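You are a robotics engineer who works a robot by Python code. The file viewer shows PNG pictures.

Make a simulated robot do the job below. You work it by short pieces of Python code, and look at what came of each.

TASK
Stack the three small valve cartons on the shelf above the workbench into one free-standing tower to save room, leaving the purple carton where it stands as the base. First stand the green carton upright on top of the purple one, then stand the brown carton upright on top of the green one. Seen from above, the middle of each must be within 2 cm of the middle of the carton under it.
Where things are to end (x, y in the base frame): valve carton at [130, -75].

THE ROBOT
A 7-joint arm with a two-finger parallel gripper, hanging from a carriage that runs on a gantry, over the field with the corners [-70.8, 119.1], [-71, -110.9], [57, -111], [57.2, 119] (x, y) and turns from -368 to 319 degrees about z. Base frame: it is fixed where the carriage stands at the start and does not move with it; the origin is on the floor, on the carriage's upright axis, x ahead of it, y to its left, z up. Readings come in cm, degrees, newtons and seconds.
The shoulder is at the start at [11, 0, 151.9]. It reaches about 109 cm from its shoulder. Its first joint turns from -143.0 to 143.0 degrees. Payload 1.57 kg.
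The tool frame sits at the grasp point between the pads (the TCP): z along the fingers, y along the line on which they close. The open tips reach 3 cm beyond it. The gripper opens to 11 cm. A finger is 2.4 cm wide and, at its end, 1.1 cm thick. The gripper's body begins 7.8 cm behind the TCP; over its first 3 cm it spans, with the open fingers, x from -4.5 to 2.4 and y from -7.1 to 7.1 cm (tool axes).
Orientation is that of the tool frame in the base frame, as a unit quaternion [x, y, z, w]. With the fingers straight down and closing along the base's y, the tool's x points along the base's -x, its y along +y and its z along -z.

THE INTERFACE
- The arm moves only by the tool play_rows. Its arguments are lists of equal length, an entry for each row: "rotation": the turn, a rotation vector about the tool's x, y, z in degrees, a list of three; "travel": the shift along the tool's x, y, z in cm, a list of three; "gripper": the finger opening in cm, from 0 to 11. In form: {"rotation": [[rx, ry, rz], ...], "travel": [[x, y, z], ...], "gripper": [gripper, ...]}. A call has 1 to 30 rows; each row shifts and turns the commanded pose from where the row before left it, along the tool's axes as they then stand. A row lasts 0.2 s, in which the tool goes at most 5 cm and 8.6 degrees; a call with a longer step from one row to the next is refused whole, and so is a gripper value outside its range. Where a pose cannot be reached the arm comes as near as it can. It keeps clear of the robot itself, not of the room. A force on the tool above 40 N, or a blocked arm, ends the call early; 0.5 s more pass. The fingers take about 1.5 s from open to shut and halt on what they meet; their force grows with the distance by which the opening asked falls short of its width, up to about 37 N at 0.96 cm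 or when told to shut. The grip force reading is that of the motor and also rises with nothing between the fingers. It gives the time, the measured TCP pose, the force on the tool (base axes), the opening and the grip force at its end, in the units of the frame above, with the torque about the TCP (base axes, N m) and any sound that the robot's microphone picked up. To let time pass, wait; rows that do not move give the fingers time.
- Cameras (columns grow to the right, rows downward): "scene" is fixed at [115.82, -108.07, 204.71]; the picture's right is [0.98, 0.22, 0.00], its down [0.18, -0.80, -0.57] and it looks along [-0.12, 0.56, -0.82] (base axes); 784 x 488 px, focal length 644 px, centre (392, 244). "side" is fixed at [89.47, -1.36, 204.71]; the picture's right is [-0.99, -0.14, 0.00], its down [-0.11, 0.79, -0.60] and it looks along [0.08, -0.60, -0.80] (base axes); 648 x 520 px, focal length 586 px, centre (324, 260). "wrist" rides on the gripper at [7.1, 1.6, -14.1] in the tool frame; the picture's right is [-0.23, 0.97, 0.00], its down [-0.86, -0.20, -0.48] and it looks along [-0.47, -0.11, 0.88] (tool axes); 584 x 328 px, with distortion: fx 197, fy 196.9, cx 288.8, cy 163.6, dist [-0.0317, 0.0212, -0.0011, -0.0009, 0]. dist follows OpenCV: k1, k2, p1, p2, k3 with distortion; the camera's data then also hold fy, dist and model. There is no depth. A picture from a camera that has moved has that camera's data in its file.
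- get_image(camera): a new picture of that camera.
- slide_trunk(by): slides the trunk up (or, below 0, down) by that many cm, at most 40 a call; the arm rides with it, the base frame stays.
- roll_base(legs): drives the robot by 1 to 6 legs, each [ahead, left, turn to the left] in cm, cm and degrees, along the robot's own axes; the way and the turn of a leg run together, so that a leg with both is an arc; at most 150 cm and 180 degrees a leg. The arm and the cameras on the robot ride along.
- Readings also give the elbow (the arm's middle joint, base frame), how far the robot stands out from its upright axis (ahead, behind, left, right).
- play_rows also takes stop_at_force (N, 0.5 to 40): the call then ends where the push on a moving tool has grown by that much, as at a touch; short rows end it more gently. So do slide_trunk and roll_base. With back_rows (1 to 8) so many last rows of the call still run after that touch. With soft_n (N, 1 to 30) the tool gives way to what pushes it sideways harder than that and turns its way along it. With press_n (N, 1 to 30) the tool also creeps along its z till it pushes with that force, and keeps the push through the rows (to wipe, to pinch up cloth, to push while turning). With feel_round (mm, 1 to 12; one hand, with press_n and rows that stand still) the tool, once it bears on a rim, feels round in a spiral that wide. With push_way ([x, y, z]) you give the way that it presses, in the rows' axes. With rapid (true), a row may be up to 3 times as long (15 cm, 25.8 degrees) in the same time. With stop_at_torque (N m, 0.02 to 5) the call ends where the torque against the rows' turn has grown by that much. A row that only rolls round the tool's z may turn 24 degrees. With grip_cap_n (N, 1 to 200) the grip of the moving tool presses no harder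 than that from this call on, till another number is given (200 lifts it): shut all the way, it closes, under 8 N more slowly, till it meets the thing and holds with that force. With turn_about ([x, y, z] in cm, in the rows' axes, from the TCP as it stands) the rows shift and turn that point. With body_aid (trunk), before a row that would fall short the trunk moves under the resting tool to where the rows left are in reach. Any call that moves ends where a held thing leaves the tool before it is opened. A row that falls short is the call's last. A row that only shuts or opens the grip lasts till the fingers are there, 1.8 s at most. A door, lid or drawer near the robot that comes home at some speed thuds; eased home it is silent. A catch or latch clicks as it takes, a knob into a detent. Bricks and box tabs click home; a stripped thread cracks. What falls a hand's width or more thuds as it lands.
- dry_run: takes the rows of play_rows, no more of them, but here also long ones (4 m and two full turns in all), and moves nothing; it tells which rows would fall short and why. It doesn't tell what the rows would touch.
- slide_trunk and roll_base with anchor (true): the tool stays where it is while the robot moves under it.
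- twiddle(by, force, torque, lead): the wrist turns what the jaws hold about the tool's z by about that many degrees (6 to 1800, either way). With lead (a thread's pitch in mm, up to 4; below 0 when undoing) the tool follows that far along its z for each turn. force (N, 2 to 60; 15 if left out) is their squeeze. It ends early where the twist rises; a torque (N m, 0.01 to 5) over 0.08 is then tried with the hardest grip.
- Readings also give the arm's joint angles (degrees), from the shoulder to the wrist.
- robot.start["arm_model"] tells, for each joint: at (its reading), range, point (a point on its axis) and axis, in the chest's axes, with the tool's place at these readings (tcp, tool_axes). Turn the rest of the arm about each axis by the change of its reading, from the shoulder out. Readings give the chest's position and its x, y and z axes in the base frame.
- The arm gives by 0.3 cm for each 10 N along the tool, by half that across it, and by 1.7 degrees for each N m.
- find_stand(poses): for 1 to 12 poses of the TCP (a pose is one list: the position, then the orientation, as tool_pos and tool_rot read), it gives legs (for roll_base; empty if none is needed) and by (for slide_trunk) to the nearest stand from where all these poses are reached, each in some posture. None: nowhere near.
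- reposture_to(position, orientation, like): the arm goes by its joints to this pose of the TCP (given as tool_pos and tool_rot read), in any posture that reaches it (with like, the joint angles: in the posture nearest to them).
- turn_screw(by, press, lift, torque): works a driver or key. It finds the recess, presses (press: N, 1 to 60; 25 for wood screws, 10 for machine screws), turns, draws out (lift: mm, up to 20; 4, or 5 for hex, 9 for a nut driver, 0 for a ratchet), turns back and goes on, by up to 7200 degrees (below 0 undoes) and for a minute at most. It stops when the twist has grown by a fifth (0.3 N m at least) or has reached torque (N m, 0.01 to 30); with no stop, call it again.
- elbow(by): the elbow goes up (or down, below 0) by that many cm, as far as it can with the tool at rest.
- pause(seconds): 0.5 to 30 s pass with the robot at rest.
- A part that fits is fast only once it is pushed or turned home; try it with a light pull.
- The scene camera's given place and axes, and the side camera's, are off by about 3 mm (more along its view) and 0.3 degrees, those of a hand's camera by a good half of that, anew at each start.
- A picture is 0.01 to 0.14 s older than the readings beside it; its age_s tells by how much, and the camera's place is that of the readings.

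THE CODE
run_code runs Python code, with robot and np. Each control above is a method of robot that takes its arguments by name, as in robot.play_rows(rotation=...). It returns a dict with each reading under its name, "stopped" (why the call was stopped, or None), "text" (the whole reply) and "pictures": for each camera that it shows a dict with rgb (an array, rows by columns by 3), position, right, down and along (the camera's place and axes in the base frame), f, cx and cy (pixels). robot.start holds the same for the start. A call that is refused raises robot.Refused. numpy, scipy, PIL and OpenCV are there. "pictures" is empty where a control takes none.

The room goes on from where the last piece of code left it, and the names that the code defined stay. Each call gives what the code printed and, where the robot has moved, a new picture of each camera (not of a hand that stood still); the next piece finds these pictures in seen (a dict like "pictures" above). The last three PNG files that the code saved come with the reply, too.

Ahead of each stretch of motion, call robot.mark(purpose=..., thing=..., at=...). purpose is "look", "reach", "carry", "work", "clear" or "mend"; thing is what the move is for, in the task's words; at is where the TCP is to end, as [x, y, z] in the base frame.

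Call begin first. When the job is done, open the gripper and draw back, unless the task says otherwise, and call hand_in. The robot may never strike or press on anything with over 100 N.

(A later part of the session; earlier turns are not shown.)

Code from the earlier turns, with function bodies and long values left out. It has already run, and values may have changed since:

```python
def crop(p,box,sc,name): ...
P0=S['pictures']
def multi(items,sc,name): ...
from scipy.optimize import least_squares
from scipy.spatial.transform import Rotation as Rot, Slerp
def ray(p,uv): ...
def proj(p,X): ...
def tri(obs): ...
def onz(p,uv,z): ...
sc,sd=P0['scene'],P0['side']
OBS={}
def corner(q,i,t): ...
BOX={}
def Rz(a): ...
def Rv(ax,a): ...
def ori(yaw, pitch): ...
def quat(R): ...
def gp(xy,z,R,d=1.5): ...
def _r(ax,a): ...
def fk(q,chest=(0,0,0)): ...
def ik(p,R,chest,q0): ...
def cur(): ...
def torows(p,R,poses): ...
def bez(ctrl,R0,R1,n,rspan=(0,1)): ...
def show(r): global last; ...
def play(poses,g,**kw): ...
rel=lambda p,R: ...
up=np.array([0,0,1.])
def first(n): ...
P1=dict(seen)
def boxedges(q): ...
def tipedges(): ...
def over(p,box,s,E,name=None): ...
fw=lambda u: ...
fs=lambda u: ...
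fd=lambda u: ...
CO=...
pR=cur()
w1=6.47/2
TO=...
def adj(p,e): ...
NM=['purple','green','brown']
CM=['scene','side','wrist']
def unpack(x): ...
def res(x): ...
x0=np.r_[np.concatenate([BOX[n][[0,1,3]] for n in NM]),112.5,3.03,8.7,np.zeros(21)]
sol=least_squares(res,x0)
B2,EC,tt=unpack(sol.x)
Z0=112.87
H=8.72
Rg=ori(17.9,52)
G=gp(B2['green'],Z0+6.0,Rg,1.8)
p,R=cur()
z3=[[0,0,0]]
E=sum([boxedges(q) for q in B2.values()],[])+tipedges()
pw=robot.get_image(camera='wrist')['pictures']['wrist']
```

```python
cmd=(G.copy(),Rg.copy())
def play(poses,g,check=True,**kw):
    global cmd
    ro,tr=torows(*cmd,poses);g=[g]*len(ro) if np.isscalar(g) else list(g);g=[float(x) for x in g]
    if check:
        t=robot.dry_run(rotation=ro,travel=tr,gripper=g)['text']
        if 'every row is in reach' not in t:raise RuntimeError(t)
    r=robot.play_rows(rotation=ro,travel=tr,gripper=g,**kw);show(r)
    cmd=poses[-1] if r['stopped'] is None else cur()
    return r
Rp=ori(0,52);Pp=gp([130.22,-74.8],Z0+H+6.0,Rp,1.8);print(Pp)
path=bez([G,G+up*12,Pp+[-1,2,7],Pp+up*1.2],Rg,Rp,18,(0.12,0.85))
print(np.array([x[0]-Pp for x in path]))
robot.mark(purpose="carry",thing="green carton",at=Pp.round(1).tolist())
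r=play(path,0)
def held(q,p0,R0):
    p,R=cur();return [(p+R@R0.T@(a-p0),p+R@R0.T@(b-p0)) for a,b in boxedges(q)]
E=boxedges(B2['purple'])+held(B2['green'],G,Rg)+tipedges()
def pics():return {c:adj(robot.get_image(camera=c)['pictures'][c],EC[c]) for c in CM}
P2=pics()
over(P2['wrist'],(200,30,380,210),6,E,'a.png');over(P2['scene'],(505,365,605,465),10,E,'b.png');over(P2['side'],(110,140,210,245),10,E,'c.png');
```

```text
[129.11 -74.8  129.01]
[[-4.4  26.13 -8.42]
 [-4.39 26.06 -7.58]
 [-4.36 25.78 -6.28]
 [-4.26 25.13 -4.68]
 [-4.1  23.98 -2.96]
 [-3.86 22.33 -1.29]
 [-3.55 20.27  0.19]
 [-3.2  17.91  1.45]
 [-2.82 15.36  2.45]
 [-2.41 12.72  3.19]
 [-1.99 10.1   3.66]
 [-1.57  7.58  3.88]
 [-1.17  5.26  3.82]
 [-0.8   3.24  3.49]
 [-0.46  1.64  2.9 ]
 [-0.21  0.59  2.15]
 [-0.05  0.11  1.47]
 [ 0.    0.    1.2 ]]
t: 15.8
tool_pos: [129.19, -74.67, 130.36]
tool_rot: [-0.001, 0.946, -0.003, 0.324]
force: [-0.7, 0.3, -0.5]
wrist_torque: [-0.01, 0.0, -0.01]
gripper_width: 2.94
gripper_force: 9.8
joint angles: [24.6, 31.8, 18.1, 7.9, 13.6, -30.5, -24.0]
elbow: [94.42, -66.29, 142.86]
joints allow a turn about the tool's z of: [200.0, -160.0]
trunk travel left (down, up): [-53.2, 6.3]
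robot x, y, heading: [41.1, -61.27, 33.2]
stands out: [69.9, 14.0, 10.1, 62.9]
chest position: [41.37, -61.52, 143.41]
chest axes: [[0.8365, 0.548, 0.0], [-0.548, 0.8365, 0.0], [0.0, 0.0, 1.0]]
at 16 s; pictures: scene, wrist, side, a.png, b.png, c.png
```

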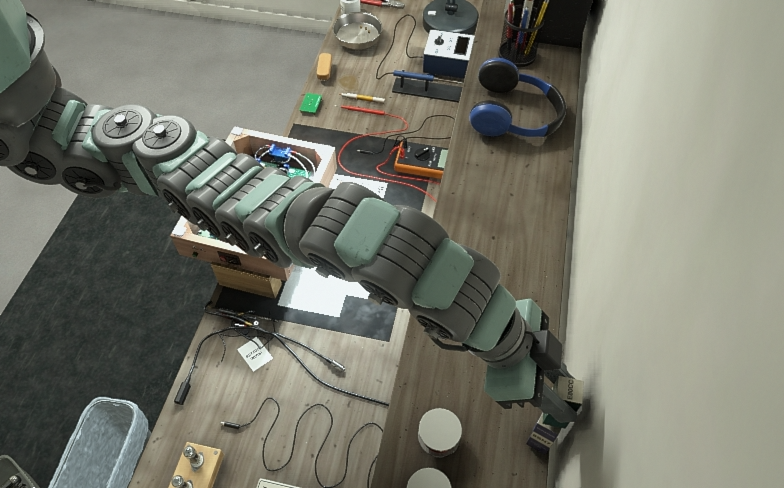

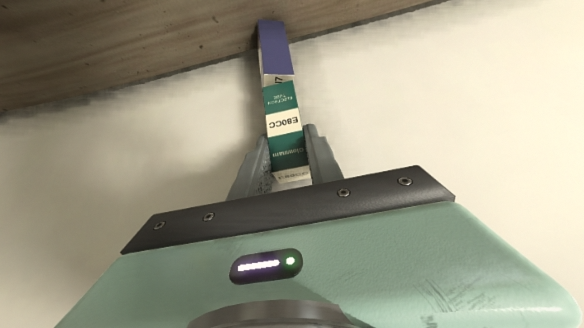

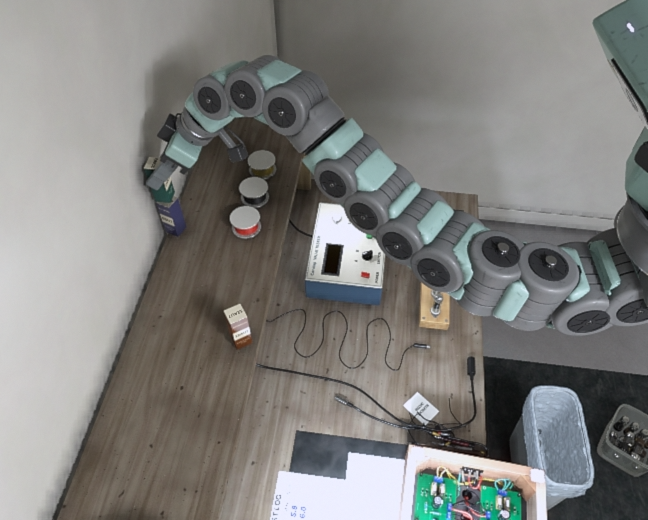

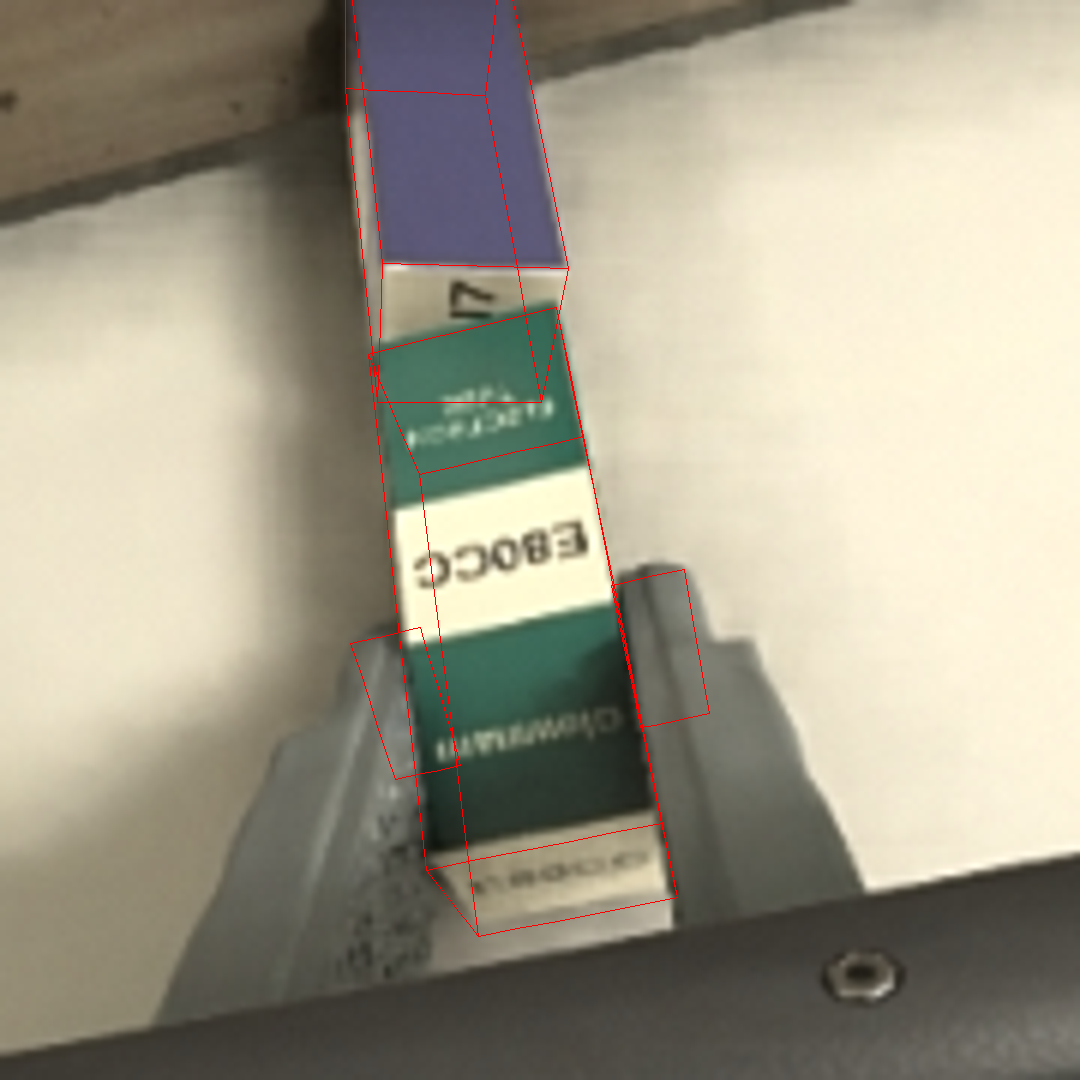

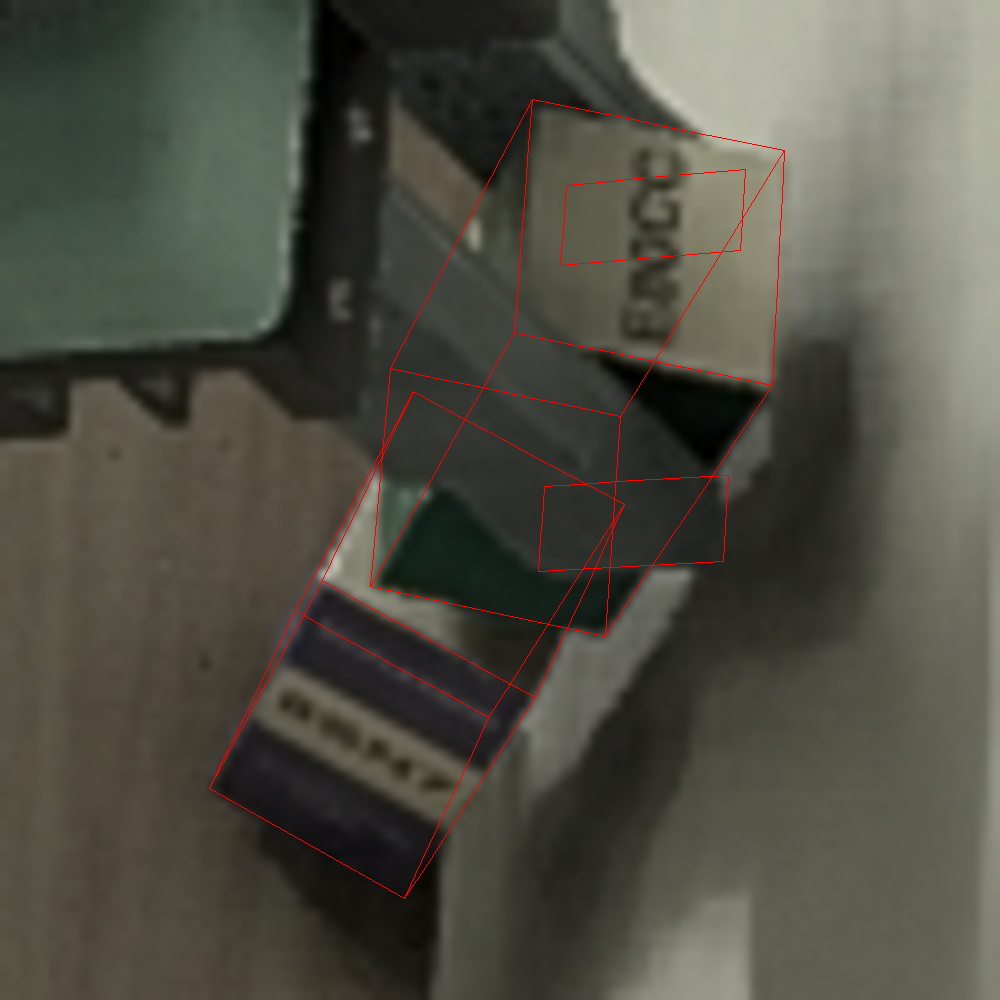

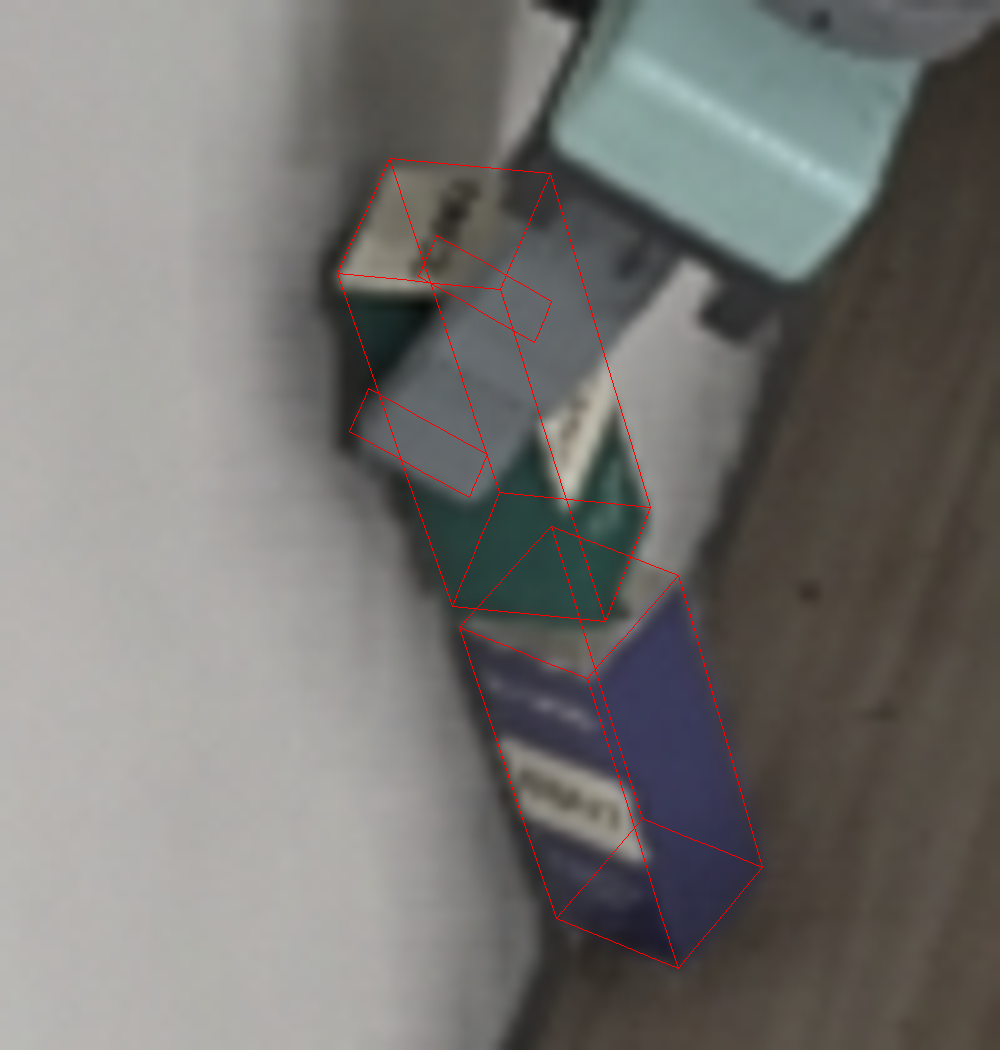

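```python
dz=np.cumsum([0.25,0.3,0.25,0.15,0.1]+[0.06]*8)
p0=cmd[0]
path=[(p0-up*d+np.array([-0.03,-0.05,0])*min(1,d/0.8),Rp) for d in dz]
r=play(path,0,stop_at_force=2.0)
E=boxedges(B2['purple'])+held(B2['green'],G,Rg)+tipedges()
P2=pics()
over(P2['wrist'],(200,10,380,210),5,E,'a.png');over(P2['scene'],(505,365,605,465),10,E,'b.png');over(P2['side'],(110,140,210,245),10,E,'c.png');
```

```text
t: 18.1
tool_pos: [129.24, -74.89, 129.23]
tool_rot: [0.0, 0.946, -0.003, 0.325]
force: [0.9, 1.4, 0.7]
wrist_torque: [0.0, -0.01, 0.02]
gripper_width: 2.94
gripper_force: 9.2
joint angles: [24.2, 31.2, 18.6, 8.1, 14.8, -30.4, -23.9]
elbow: [94.13, -66.09, 142.29]
joints allow a turn about the tool's z of: [200.0, -160.0]
trunk travel left (down, up): [-53.2, 6.3]
robot x, y, heading: [41.09, -61.27, 33.2]
stands out: [69.9, 14.0, 10.0, 62.9]
chest position: [41.38, -61.53, 143.41]
chest axes: [[0.8365, 0.548, 0.0001], [-0.548, 0.8365, 0.0], [-0.0001, 0.0, 1.0]]
stopped in row 9: the force on the tool changed by as much as was asked; the commanded pose now lies on the row's line, as far along as the tool got
at 18 s; pictures: scene, wrist, side, a.png, b.png, c.png
```

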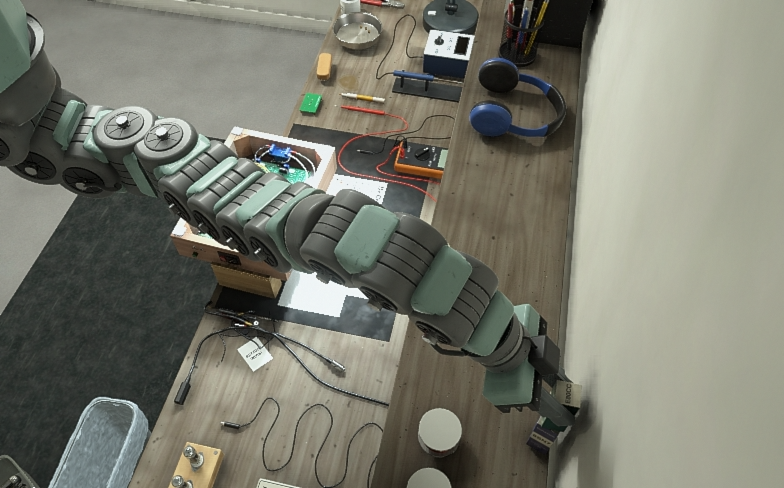

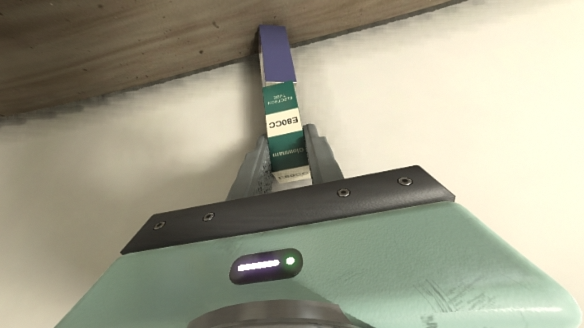

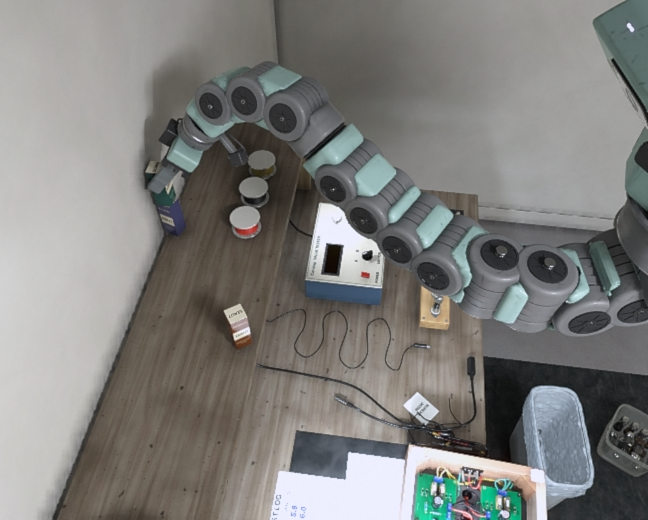

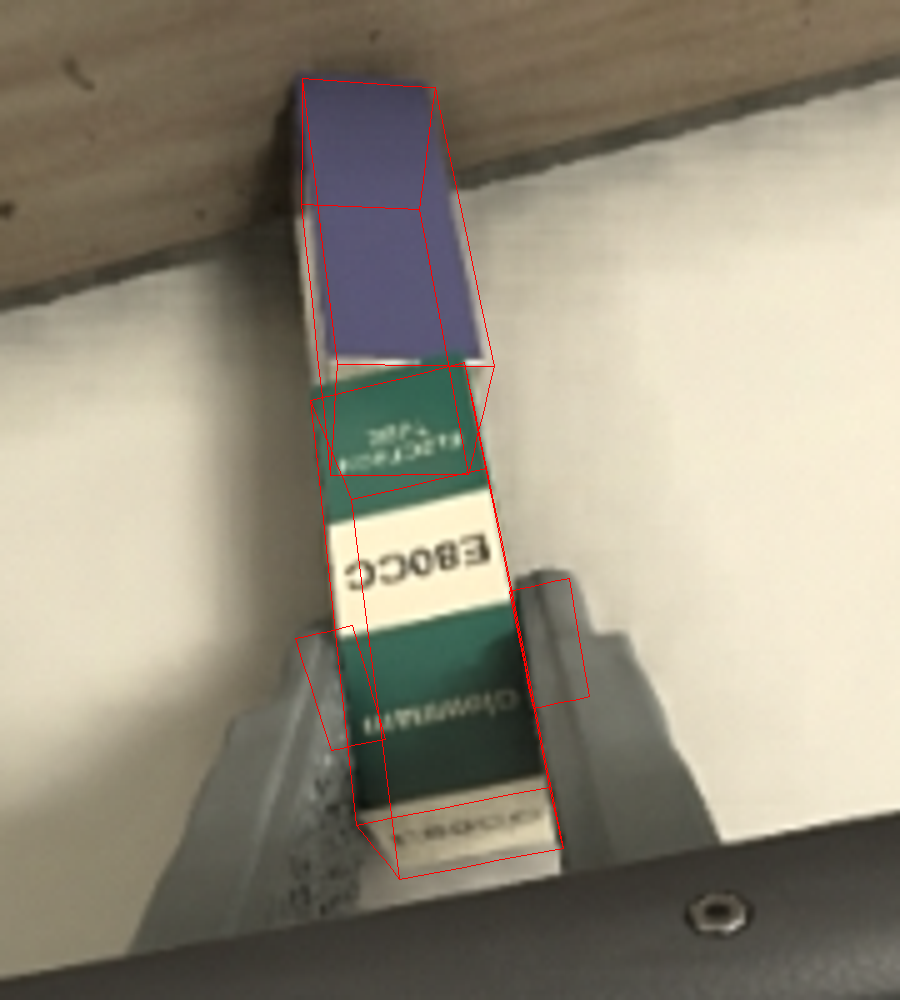

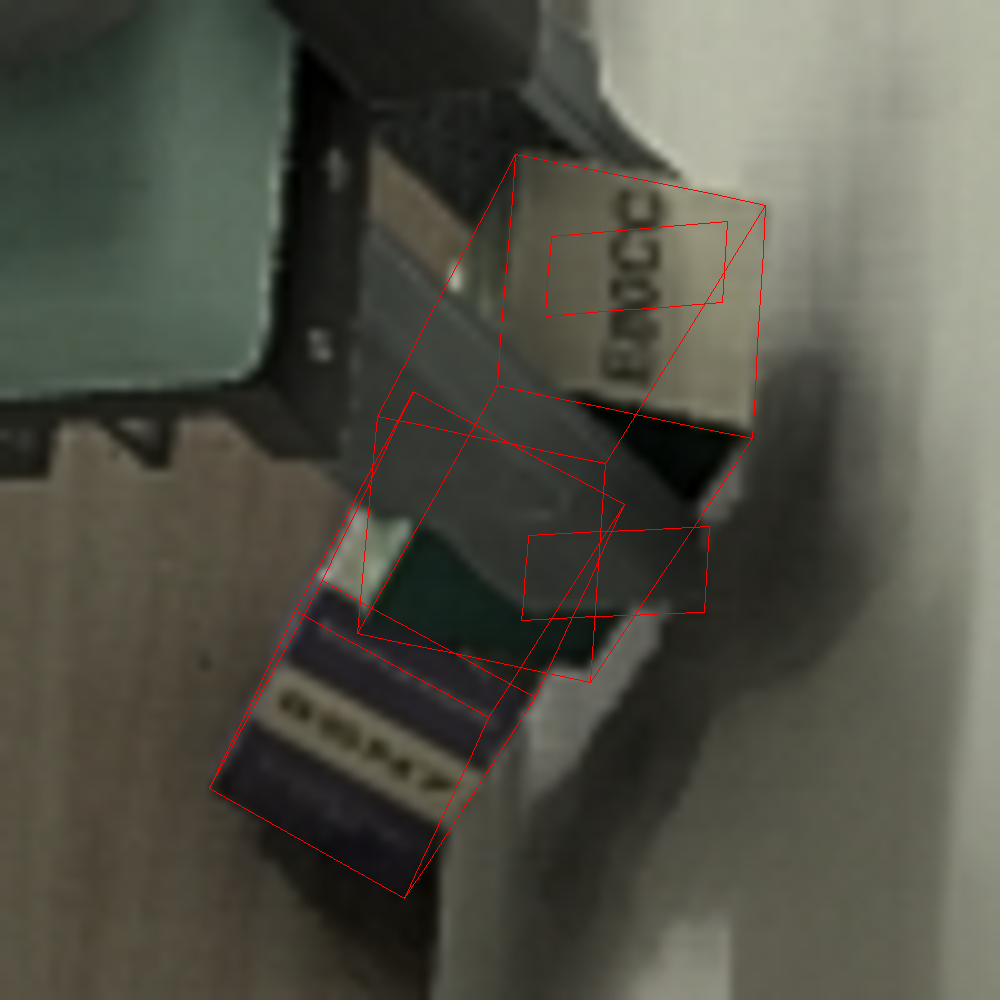

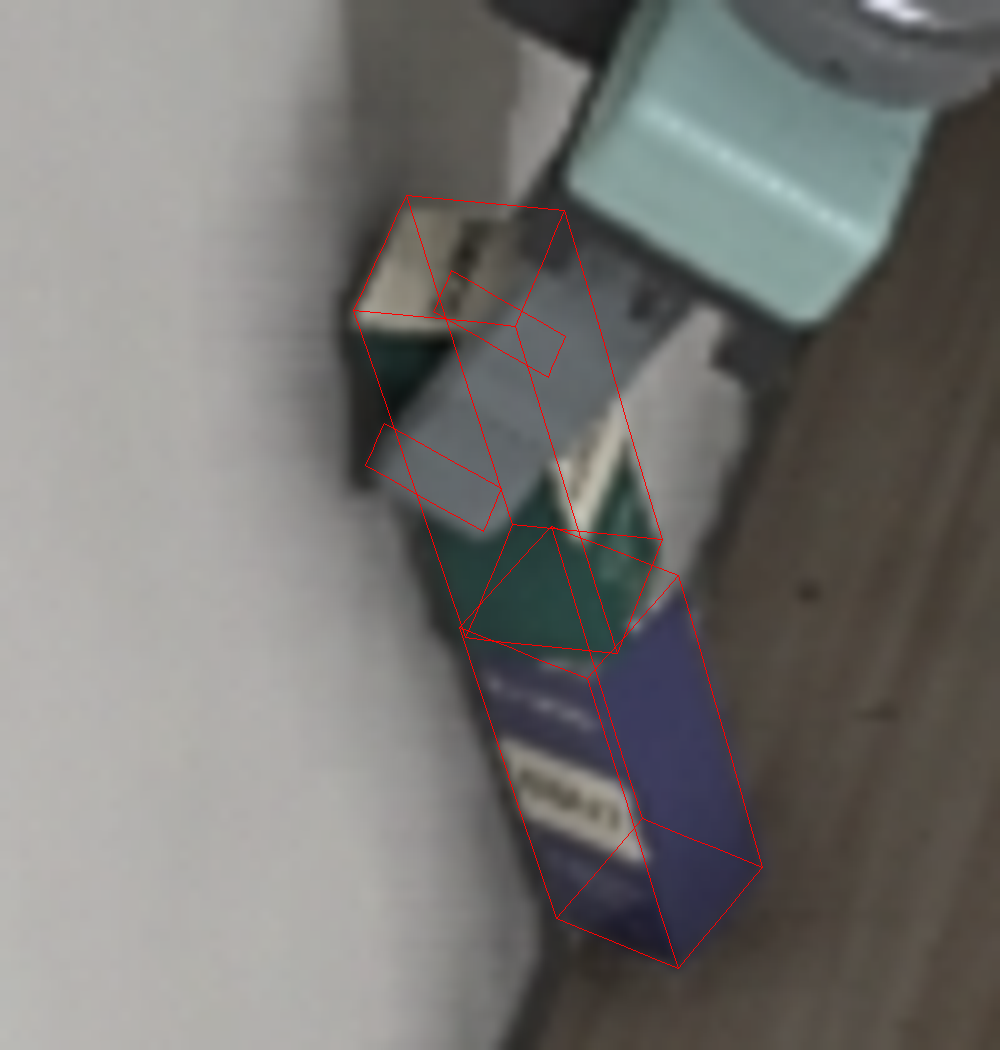

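```python
cmd=(np.array([Pp[0]-0.03,Pp[1]-0.05,129.1]),Rp)
Rb=ori(36.3,40);Bp=gp(B2['brown'],Z0+6.0,Rb,1.8);Bpre=Bp-7*Rb[:,2]
c1=cmd[0]+[-6,0,1.5]
p1=bez([cmd[0],c1],Rp,ori(0,50),6)
p2=bez([c1,c1+[-10,1,0.5],Bpre-6*Rb[:,2],Bpre],ori(0,50),Rb,14)
ro,tr=torows(*cmd,p1+p2+[(Bp,Rb)]);t=robot.dry_run(rotation=ro,travel=tr,gripper=[6]*len(ro))['text'];print(t)
assert 'every row' in t
robot.mark(purpose="clear",thing="green carton",at=c1.round(1).tolist())
r=play([cmd]+p1,6.0,check=False)
assert r['stopped'] is None
robot.mark(purpose="reach",thing="brown carton",at=Bp.round(1).tolist())
r=play(p2,6.0,check=False);print(Bpre,quat(Rb))
gt=B2['green'].copy();gt[:4]=[130.26,-74.8,Z0+H,0]
E=boxedges(B2['purple'])+boxedges(gt)+boxedges(B2['brown'])+tipedges()
P3=pics()
over(P3['wrist'],(200,30,380,210),6,E,'a.png');over(P3['scene'],(505,365,605,465),10,E,'b.png');over(P3['side'],(110,140,210,245),10,E,'c.png');
```

```text
every row is in reach
t: 20.5
tool_pos: [123.31, -74.76, 130.54]
tool_rot: [-0.002, 0.94, 0.0, 0.342]
force: [-1.1, 0.5, -0.1]
wrist_torque: [0.03, -0.02, 0.02]
gripper_width: 6.04
gripper_force: 0.1
joint angles: [17.0, 26.6, 28.9, 14.6, 33.6, -35.1, -18.9]
elbow: [89.5, -67.92, 138.48]
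joints allow a turn about the tool's z of: [200.0, -160.0]
trunk travel left (down, up): [-53.2, 6.3]
robot x, y, heading: [41.09, -61.28, 33.2]
stands out: [65.7, 14.0, 10.0, 60.9]
chest position: [41.37, -61.53, 143.41]
chest axes: [[0.8365, 0.5479, -0.0001], [-0.5479, 0.8365, 0.0], [0.0001, 0.0, 1.0]]
t: 23.8
tool_pos: [105.91, -55.24, 124.61]
tool_rot: [-0.283, 0.862, 0.131, 0.4]
force: [-0.5, 0.0, 0.4]
wrist_torque: [0.0, 0.0, 0.03]
gripper_width: 6.04
gripper_force: 0.1
joint angles: [49.8, 15.1, 25.4, 31.7, 93.5, -32.3, 2.5]
elbow: [76.52, -77.77, 127.59]
joints allow a turn about the tool's z of: [170.0, -170.0]
trunk travel left (down, up): [-53.2, 6.3]
robot x, y, heading: [41.09, -61.27, 33.2]
stands out: [60.7, 14.0, 10.7, 38.9]
chest position: [41.37, -61.53, 143.39]
chest axes: [[0.8365, 0.548, 0.0], [-0.548, 0.8365, 0.0], [0.0, 0.0, 1.0]]
[105.82 -55.2  124.53] [-0.2823201256166134, 0.8612137664454101, 0.13164803662630803, 0.40159057460200515]
at 24 s; pictures: scene, wrist, side, a.png, b.png, c.png
```

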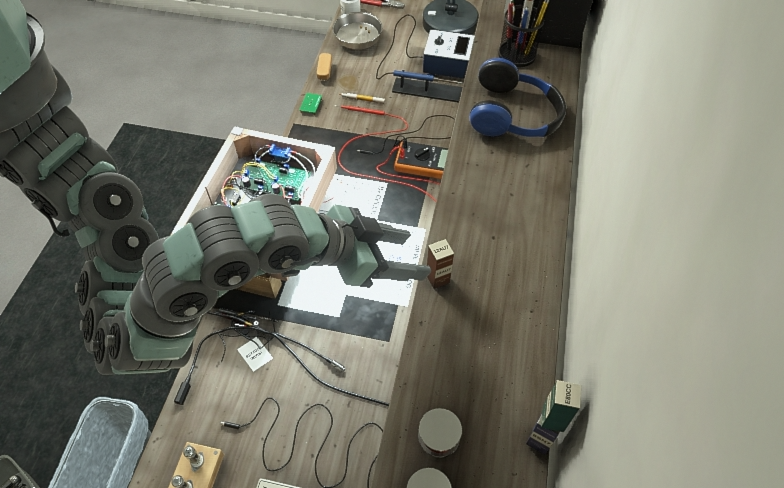

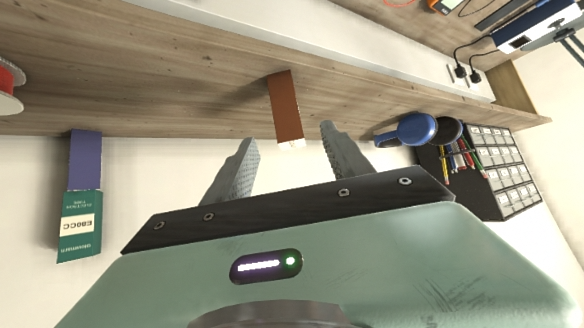

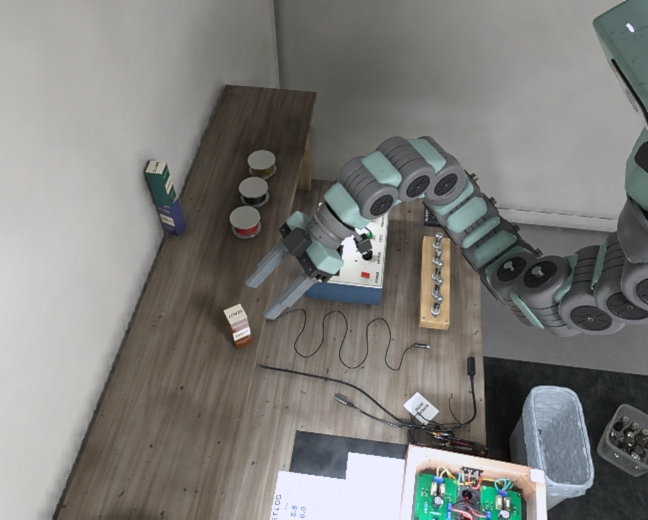

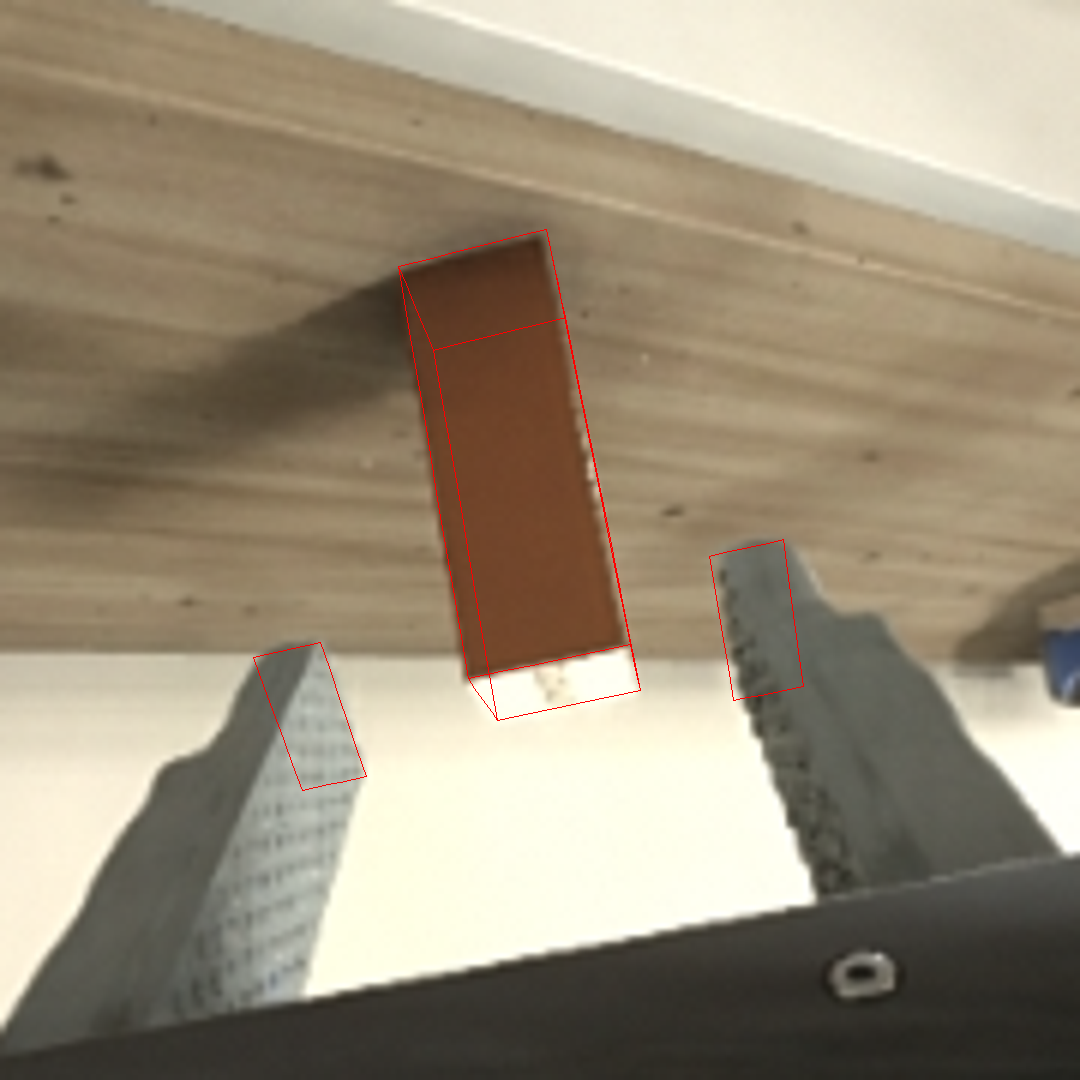

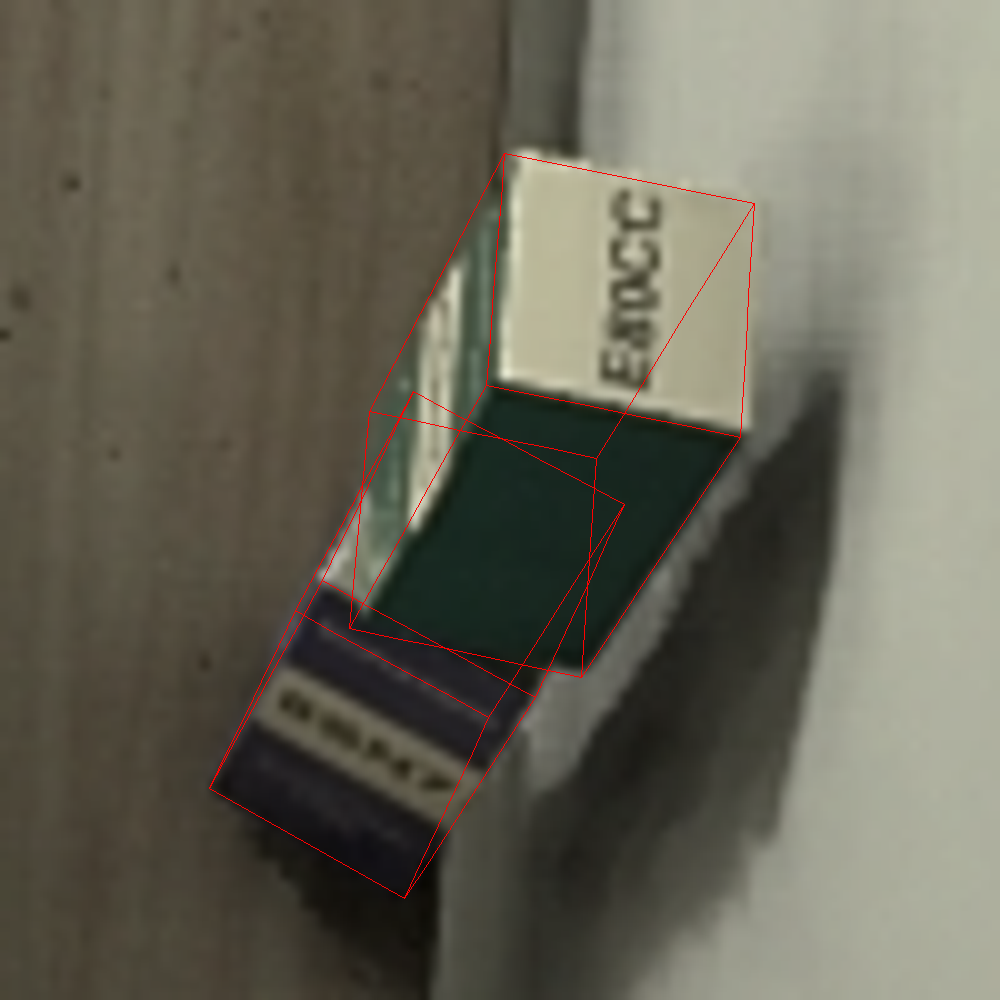

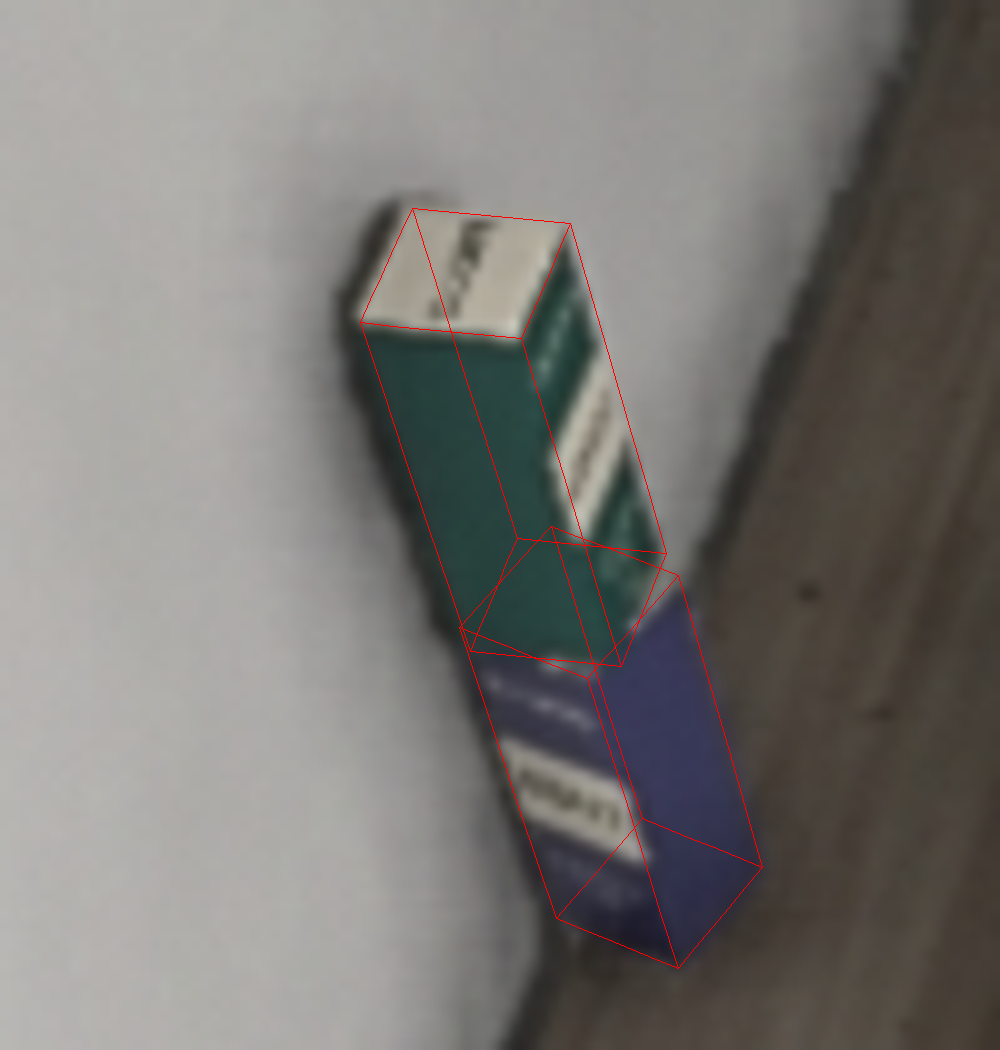

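```python
Rq=ori(0,40);Q=gp([130.22,-74.76],Z0+2*H+6.05,Rq,1.8)
pa=bez([Bpre,Bp],Rb,Rb,7)
pc=bez([Bp,Bp+[1,0,13],Q+[-7,4,8],Q+up*1.2],Rb,Rq,22,(0.08,0.8))
ro,tr=torows(*cmd,pa+pc);t=robot.dry_run(rotation=ro,travel=tr,gripper=[5]*len(ro))['text'];print(t)
print(np.array([x[0]-Q for x in pc]))
assert 'every row' in t
r=play(pa+[pa[-1]],list(np.linspace(6,4.8,7))+[0],check=False,grip_cap_n=10)
print(Bp)
E=boxedges(B2['brown'])+tipedges()
P4=pics()
over(P4['wrist'],(200,30,380,210),6,E,'a.png');over(P4['scene'],(390,210,490,310),10,E,'b.png');
```

```text
every row is in reach
[[-18.68  22.74 -17.25]
 [-18.61  22.71 -16.56]
 [-18.47  22.59 -15.48]
 [-18.22  22.32 -14.06]
 [-17.83  21.83 -12.4 ]
 [-17.28  21.08 -10.57]
 [-16.57  20.07  -8.66]
 [-15.7   18.81  -6.74]
 [-14.69  17.32  -4.88]
 [-13.55  15.66  -3.11]
 [-12.29  13.85  -1.49]
 [-10.95  11.96  -0.06]
 [ -9.54  10.02   1.14]
 [ -8.08   8.1    2.09]
 [ -6.6    6.26   2.74]
 [ -5.13   4.55   3.07]
 [ -3.73   3.06   3.08]
 [ -2.47   1.85   2.78]
 [ -1.41   0.96   2.29]
 [ -0.64   0.4    1.76]
 [ -0.16   0.09   1.35]
 [  0.     0.     1.2 ]]
t: 27.2
tool_pos: [110.19, -52.04, 120.14]
tool_rot: [-0.282, 0.861, 0.131, 0.402]
force: [0.3, -0.4, 0.5]
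wrist_torque: [0.01, 0.01, 0.0]
gripper_width: 2.96
gripper_force: 8.3
joint angles: [38.7, 13.1, 27.0, 29.6, 84.2, -30.2, -2.6]
elbow: [78.79, -73.56, 124.2]
joints allow a turn about the tool's z of: [170.0, -160.0]
trunk travel left (down, up): [-53.2, 6.3]
robot x, y, heading: [41.09, -61.27, 33.2]
stands out: [66.0, 14.0, 10.7, 37.4]
chest position: [41.38, -61.52, 143.38]
chest axes: [[0.8365, 0.548, 0.0], [-0.548, 0.8365, 0.0], [0.0, 0.0, 1.0]]
[110.14 -52.02 120.03]
at 27 s; pictures: scene, wrist, side, a.png, b.png
```

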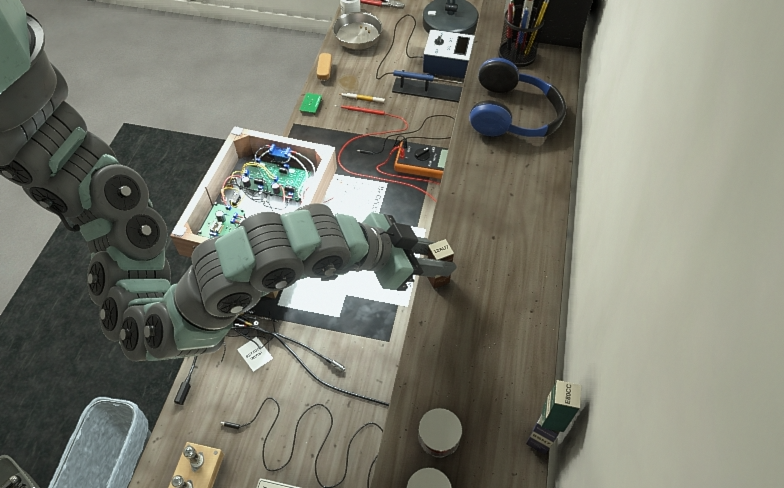

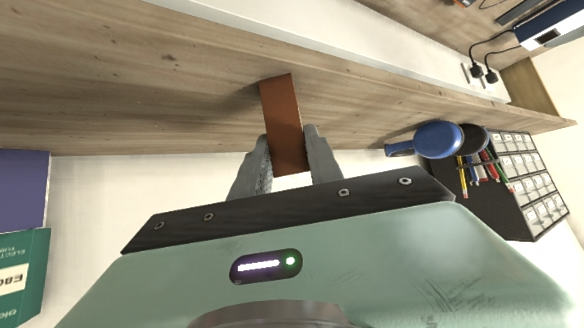

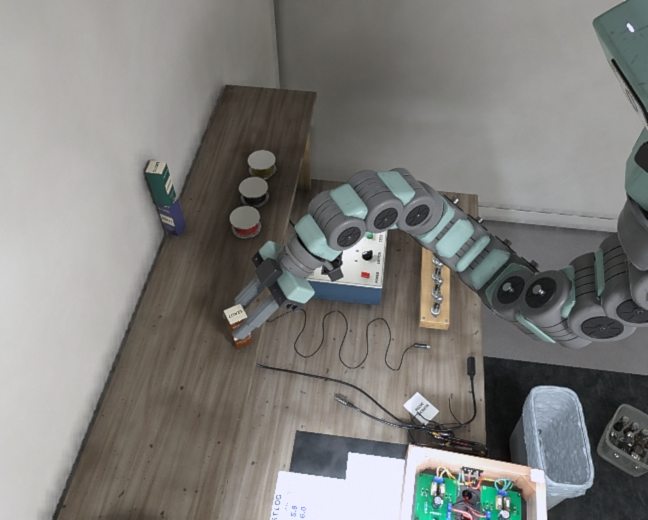

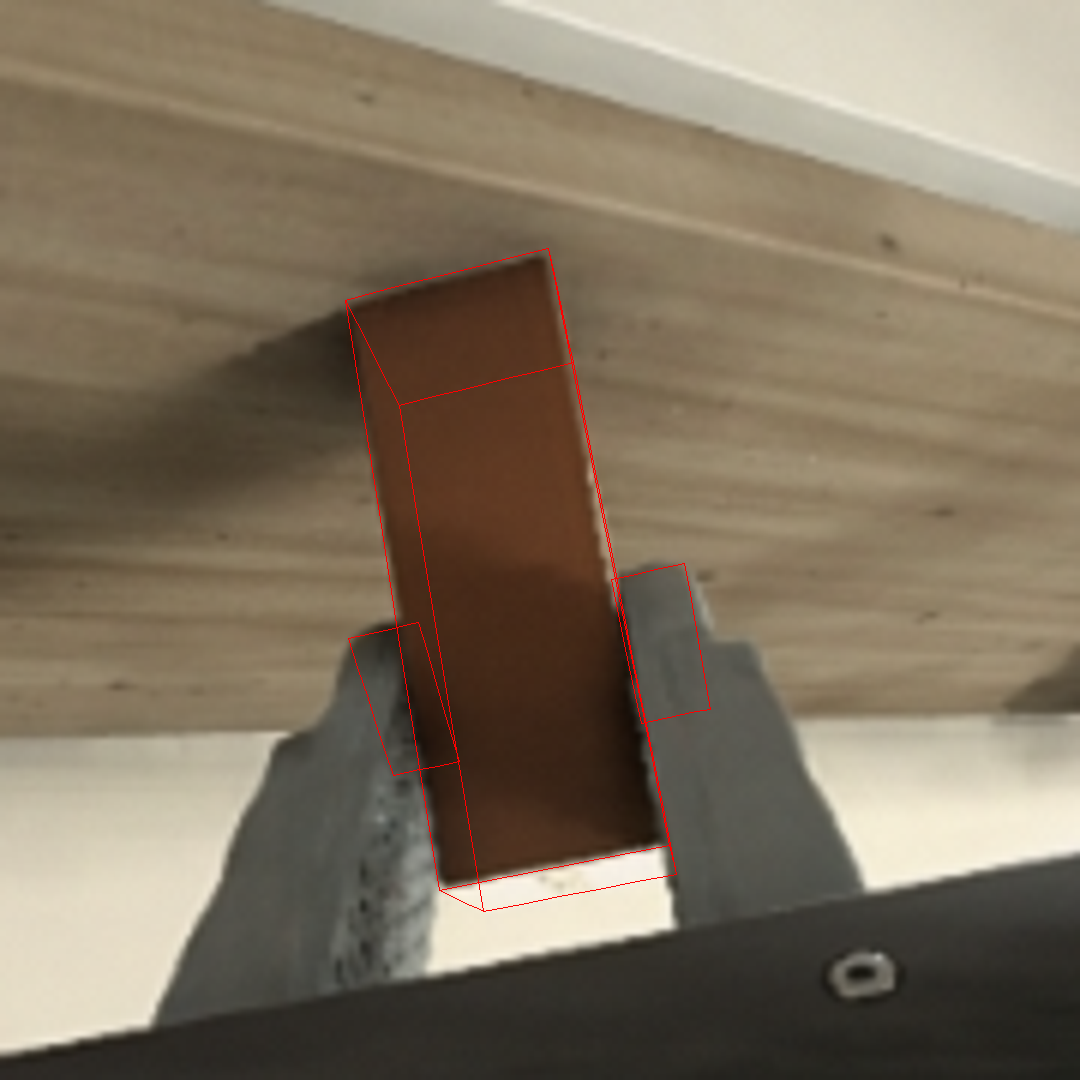

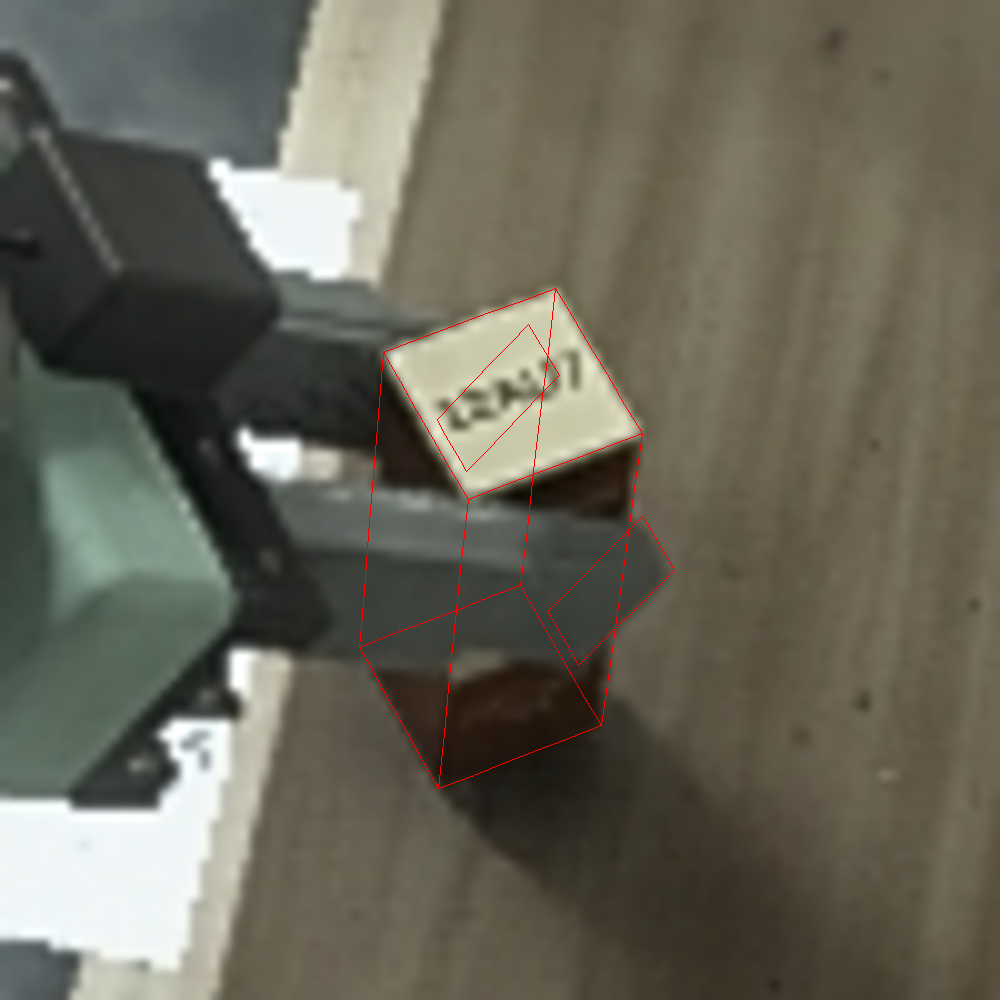

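```python
robot.mark(purpose="carry",thing="brown carton",at=Q.round(1).tolist())
r=play(pc,0);print(Q)
gt[:2]=[130.35,-74.73]
E=boxedges(gt)+held(B2['brown'],Bp+[.04,0,.08],Rb)+tipedges()
P5=pics()
over(P5['wrist'],(200,10,380,210),5,E,'a.png');over(P5['scene'],(515,335,620,460),9,E,'b.png');over(P5['side'],(105,105,210,240),8,E,'c.png');
```

```text
t: 31.9
tool_pos: [128.96, -74.66, 138.87]
tool_rot: [-0.002, 0.907, 0.002, 0.421]
force: [-0.5, -0.4, 0.2]
wrist_torque: [0.04, -0.01, 0.02]
gripper_width: 2.95
gripper_force: 8.0
joint angles: [24.5, 30.3, 20.5, 12.4, 23.8, -31.7, -20.4]
elbow: [92.4, -67.11, 143.24]
joints allow a turn about the tool's z of: [200.0, -160.0]
trunk travel left (down, up): [-53.2, 6.3]
robot x, y, heading: [41.09, -61.27, 33.2]
stands out: [70.0, 14.0, 10.1, 62.9]
chest position: [41.37, -61.52, 143.44]
chest axes: [[0.8365, 0.548, 0.0], [-0.548, 0.8365, 0.0], [0.0, 0.0, 1.0]]
[128.84 -74.76 137.52]
at 32 s; pictures: scene, wrist, side, a.png, b.png, c.png
```

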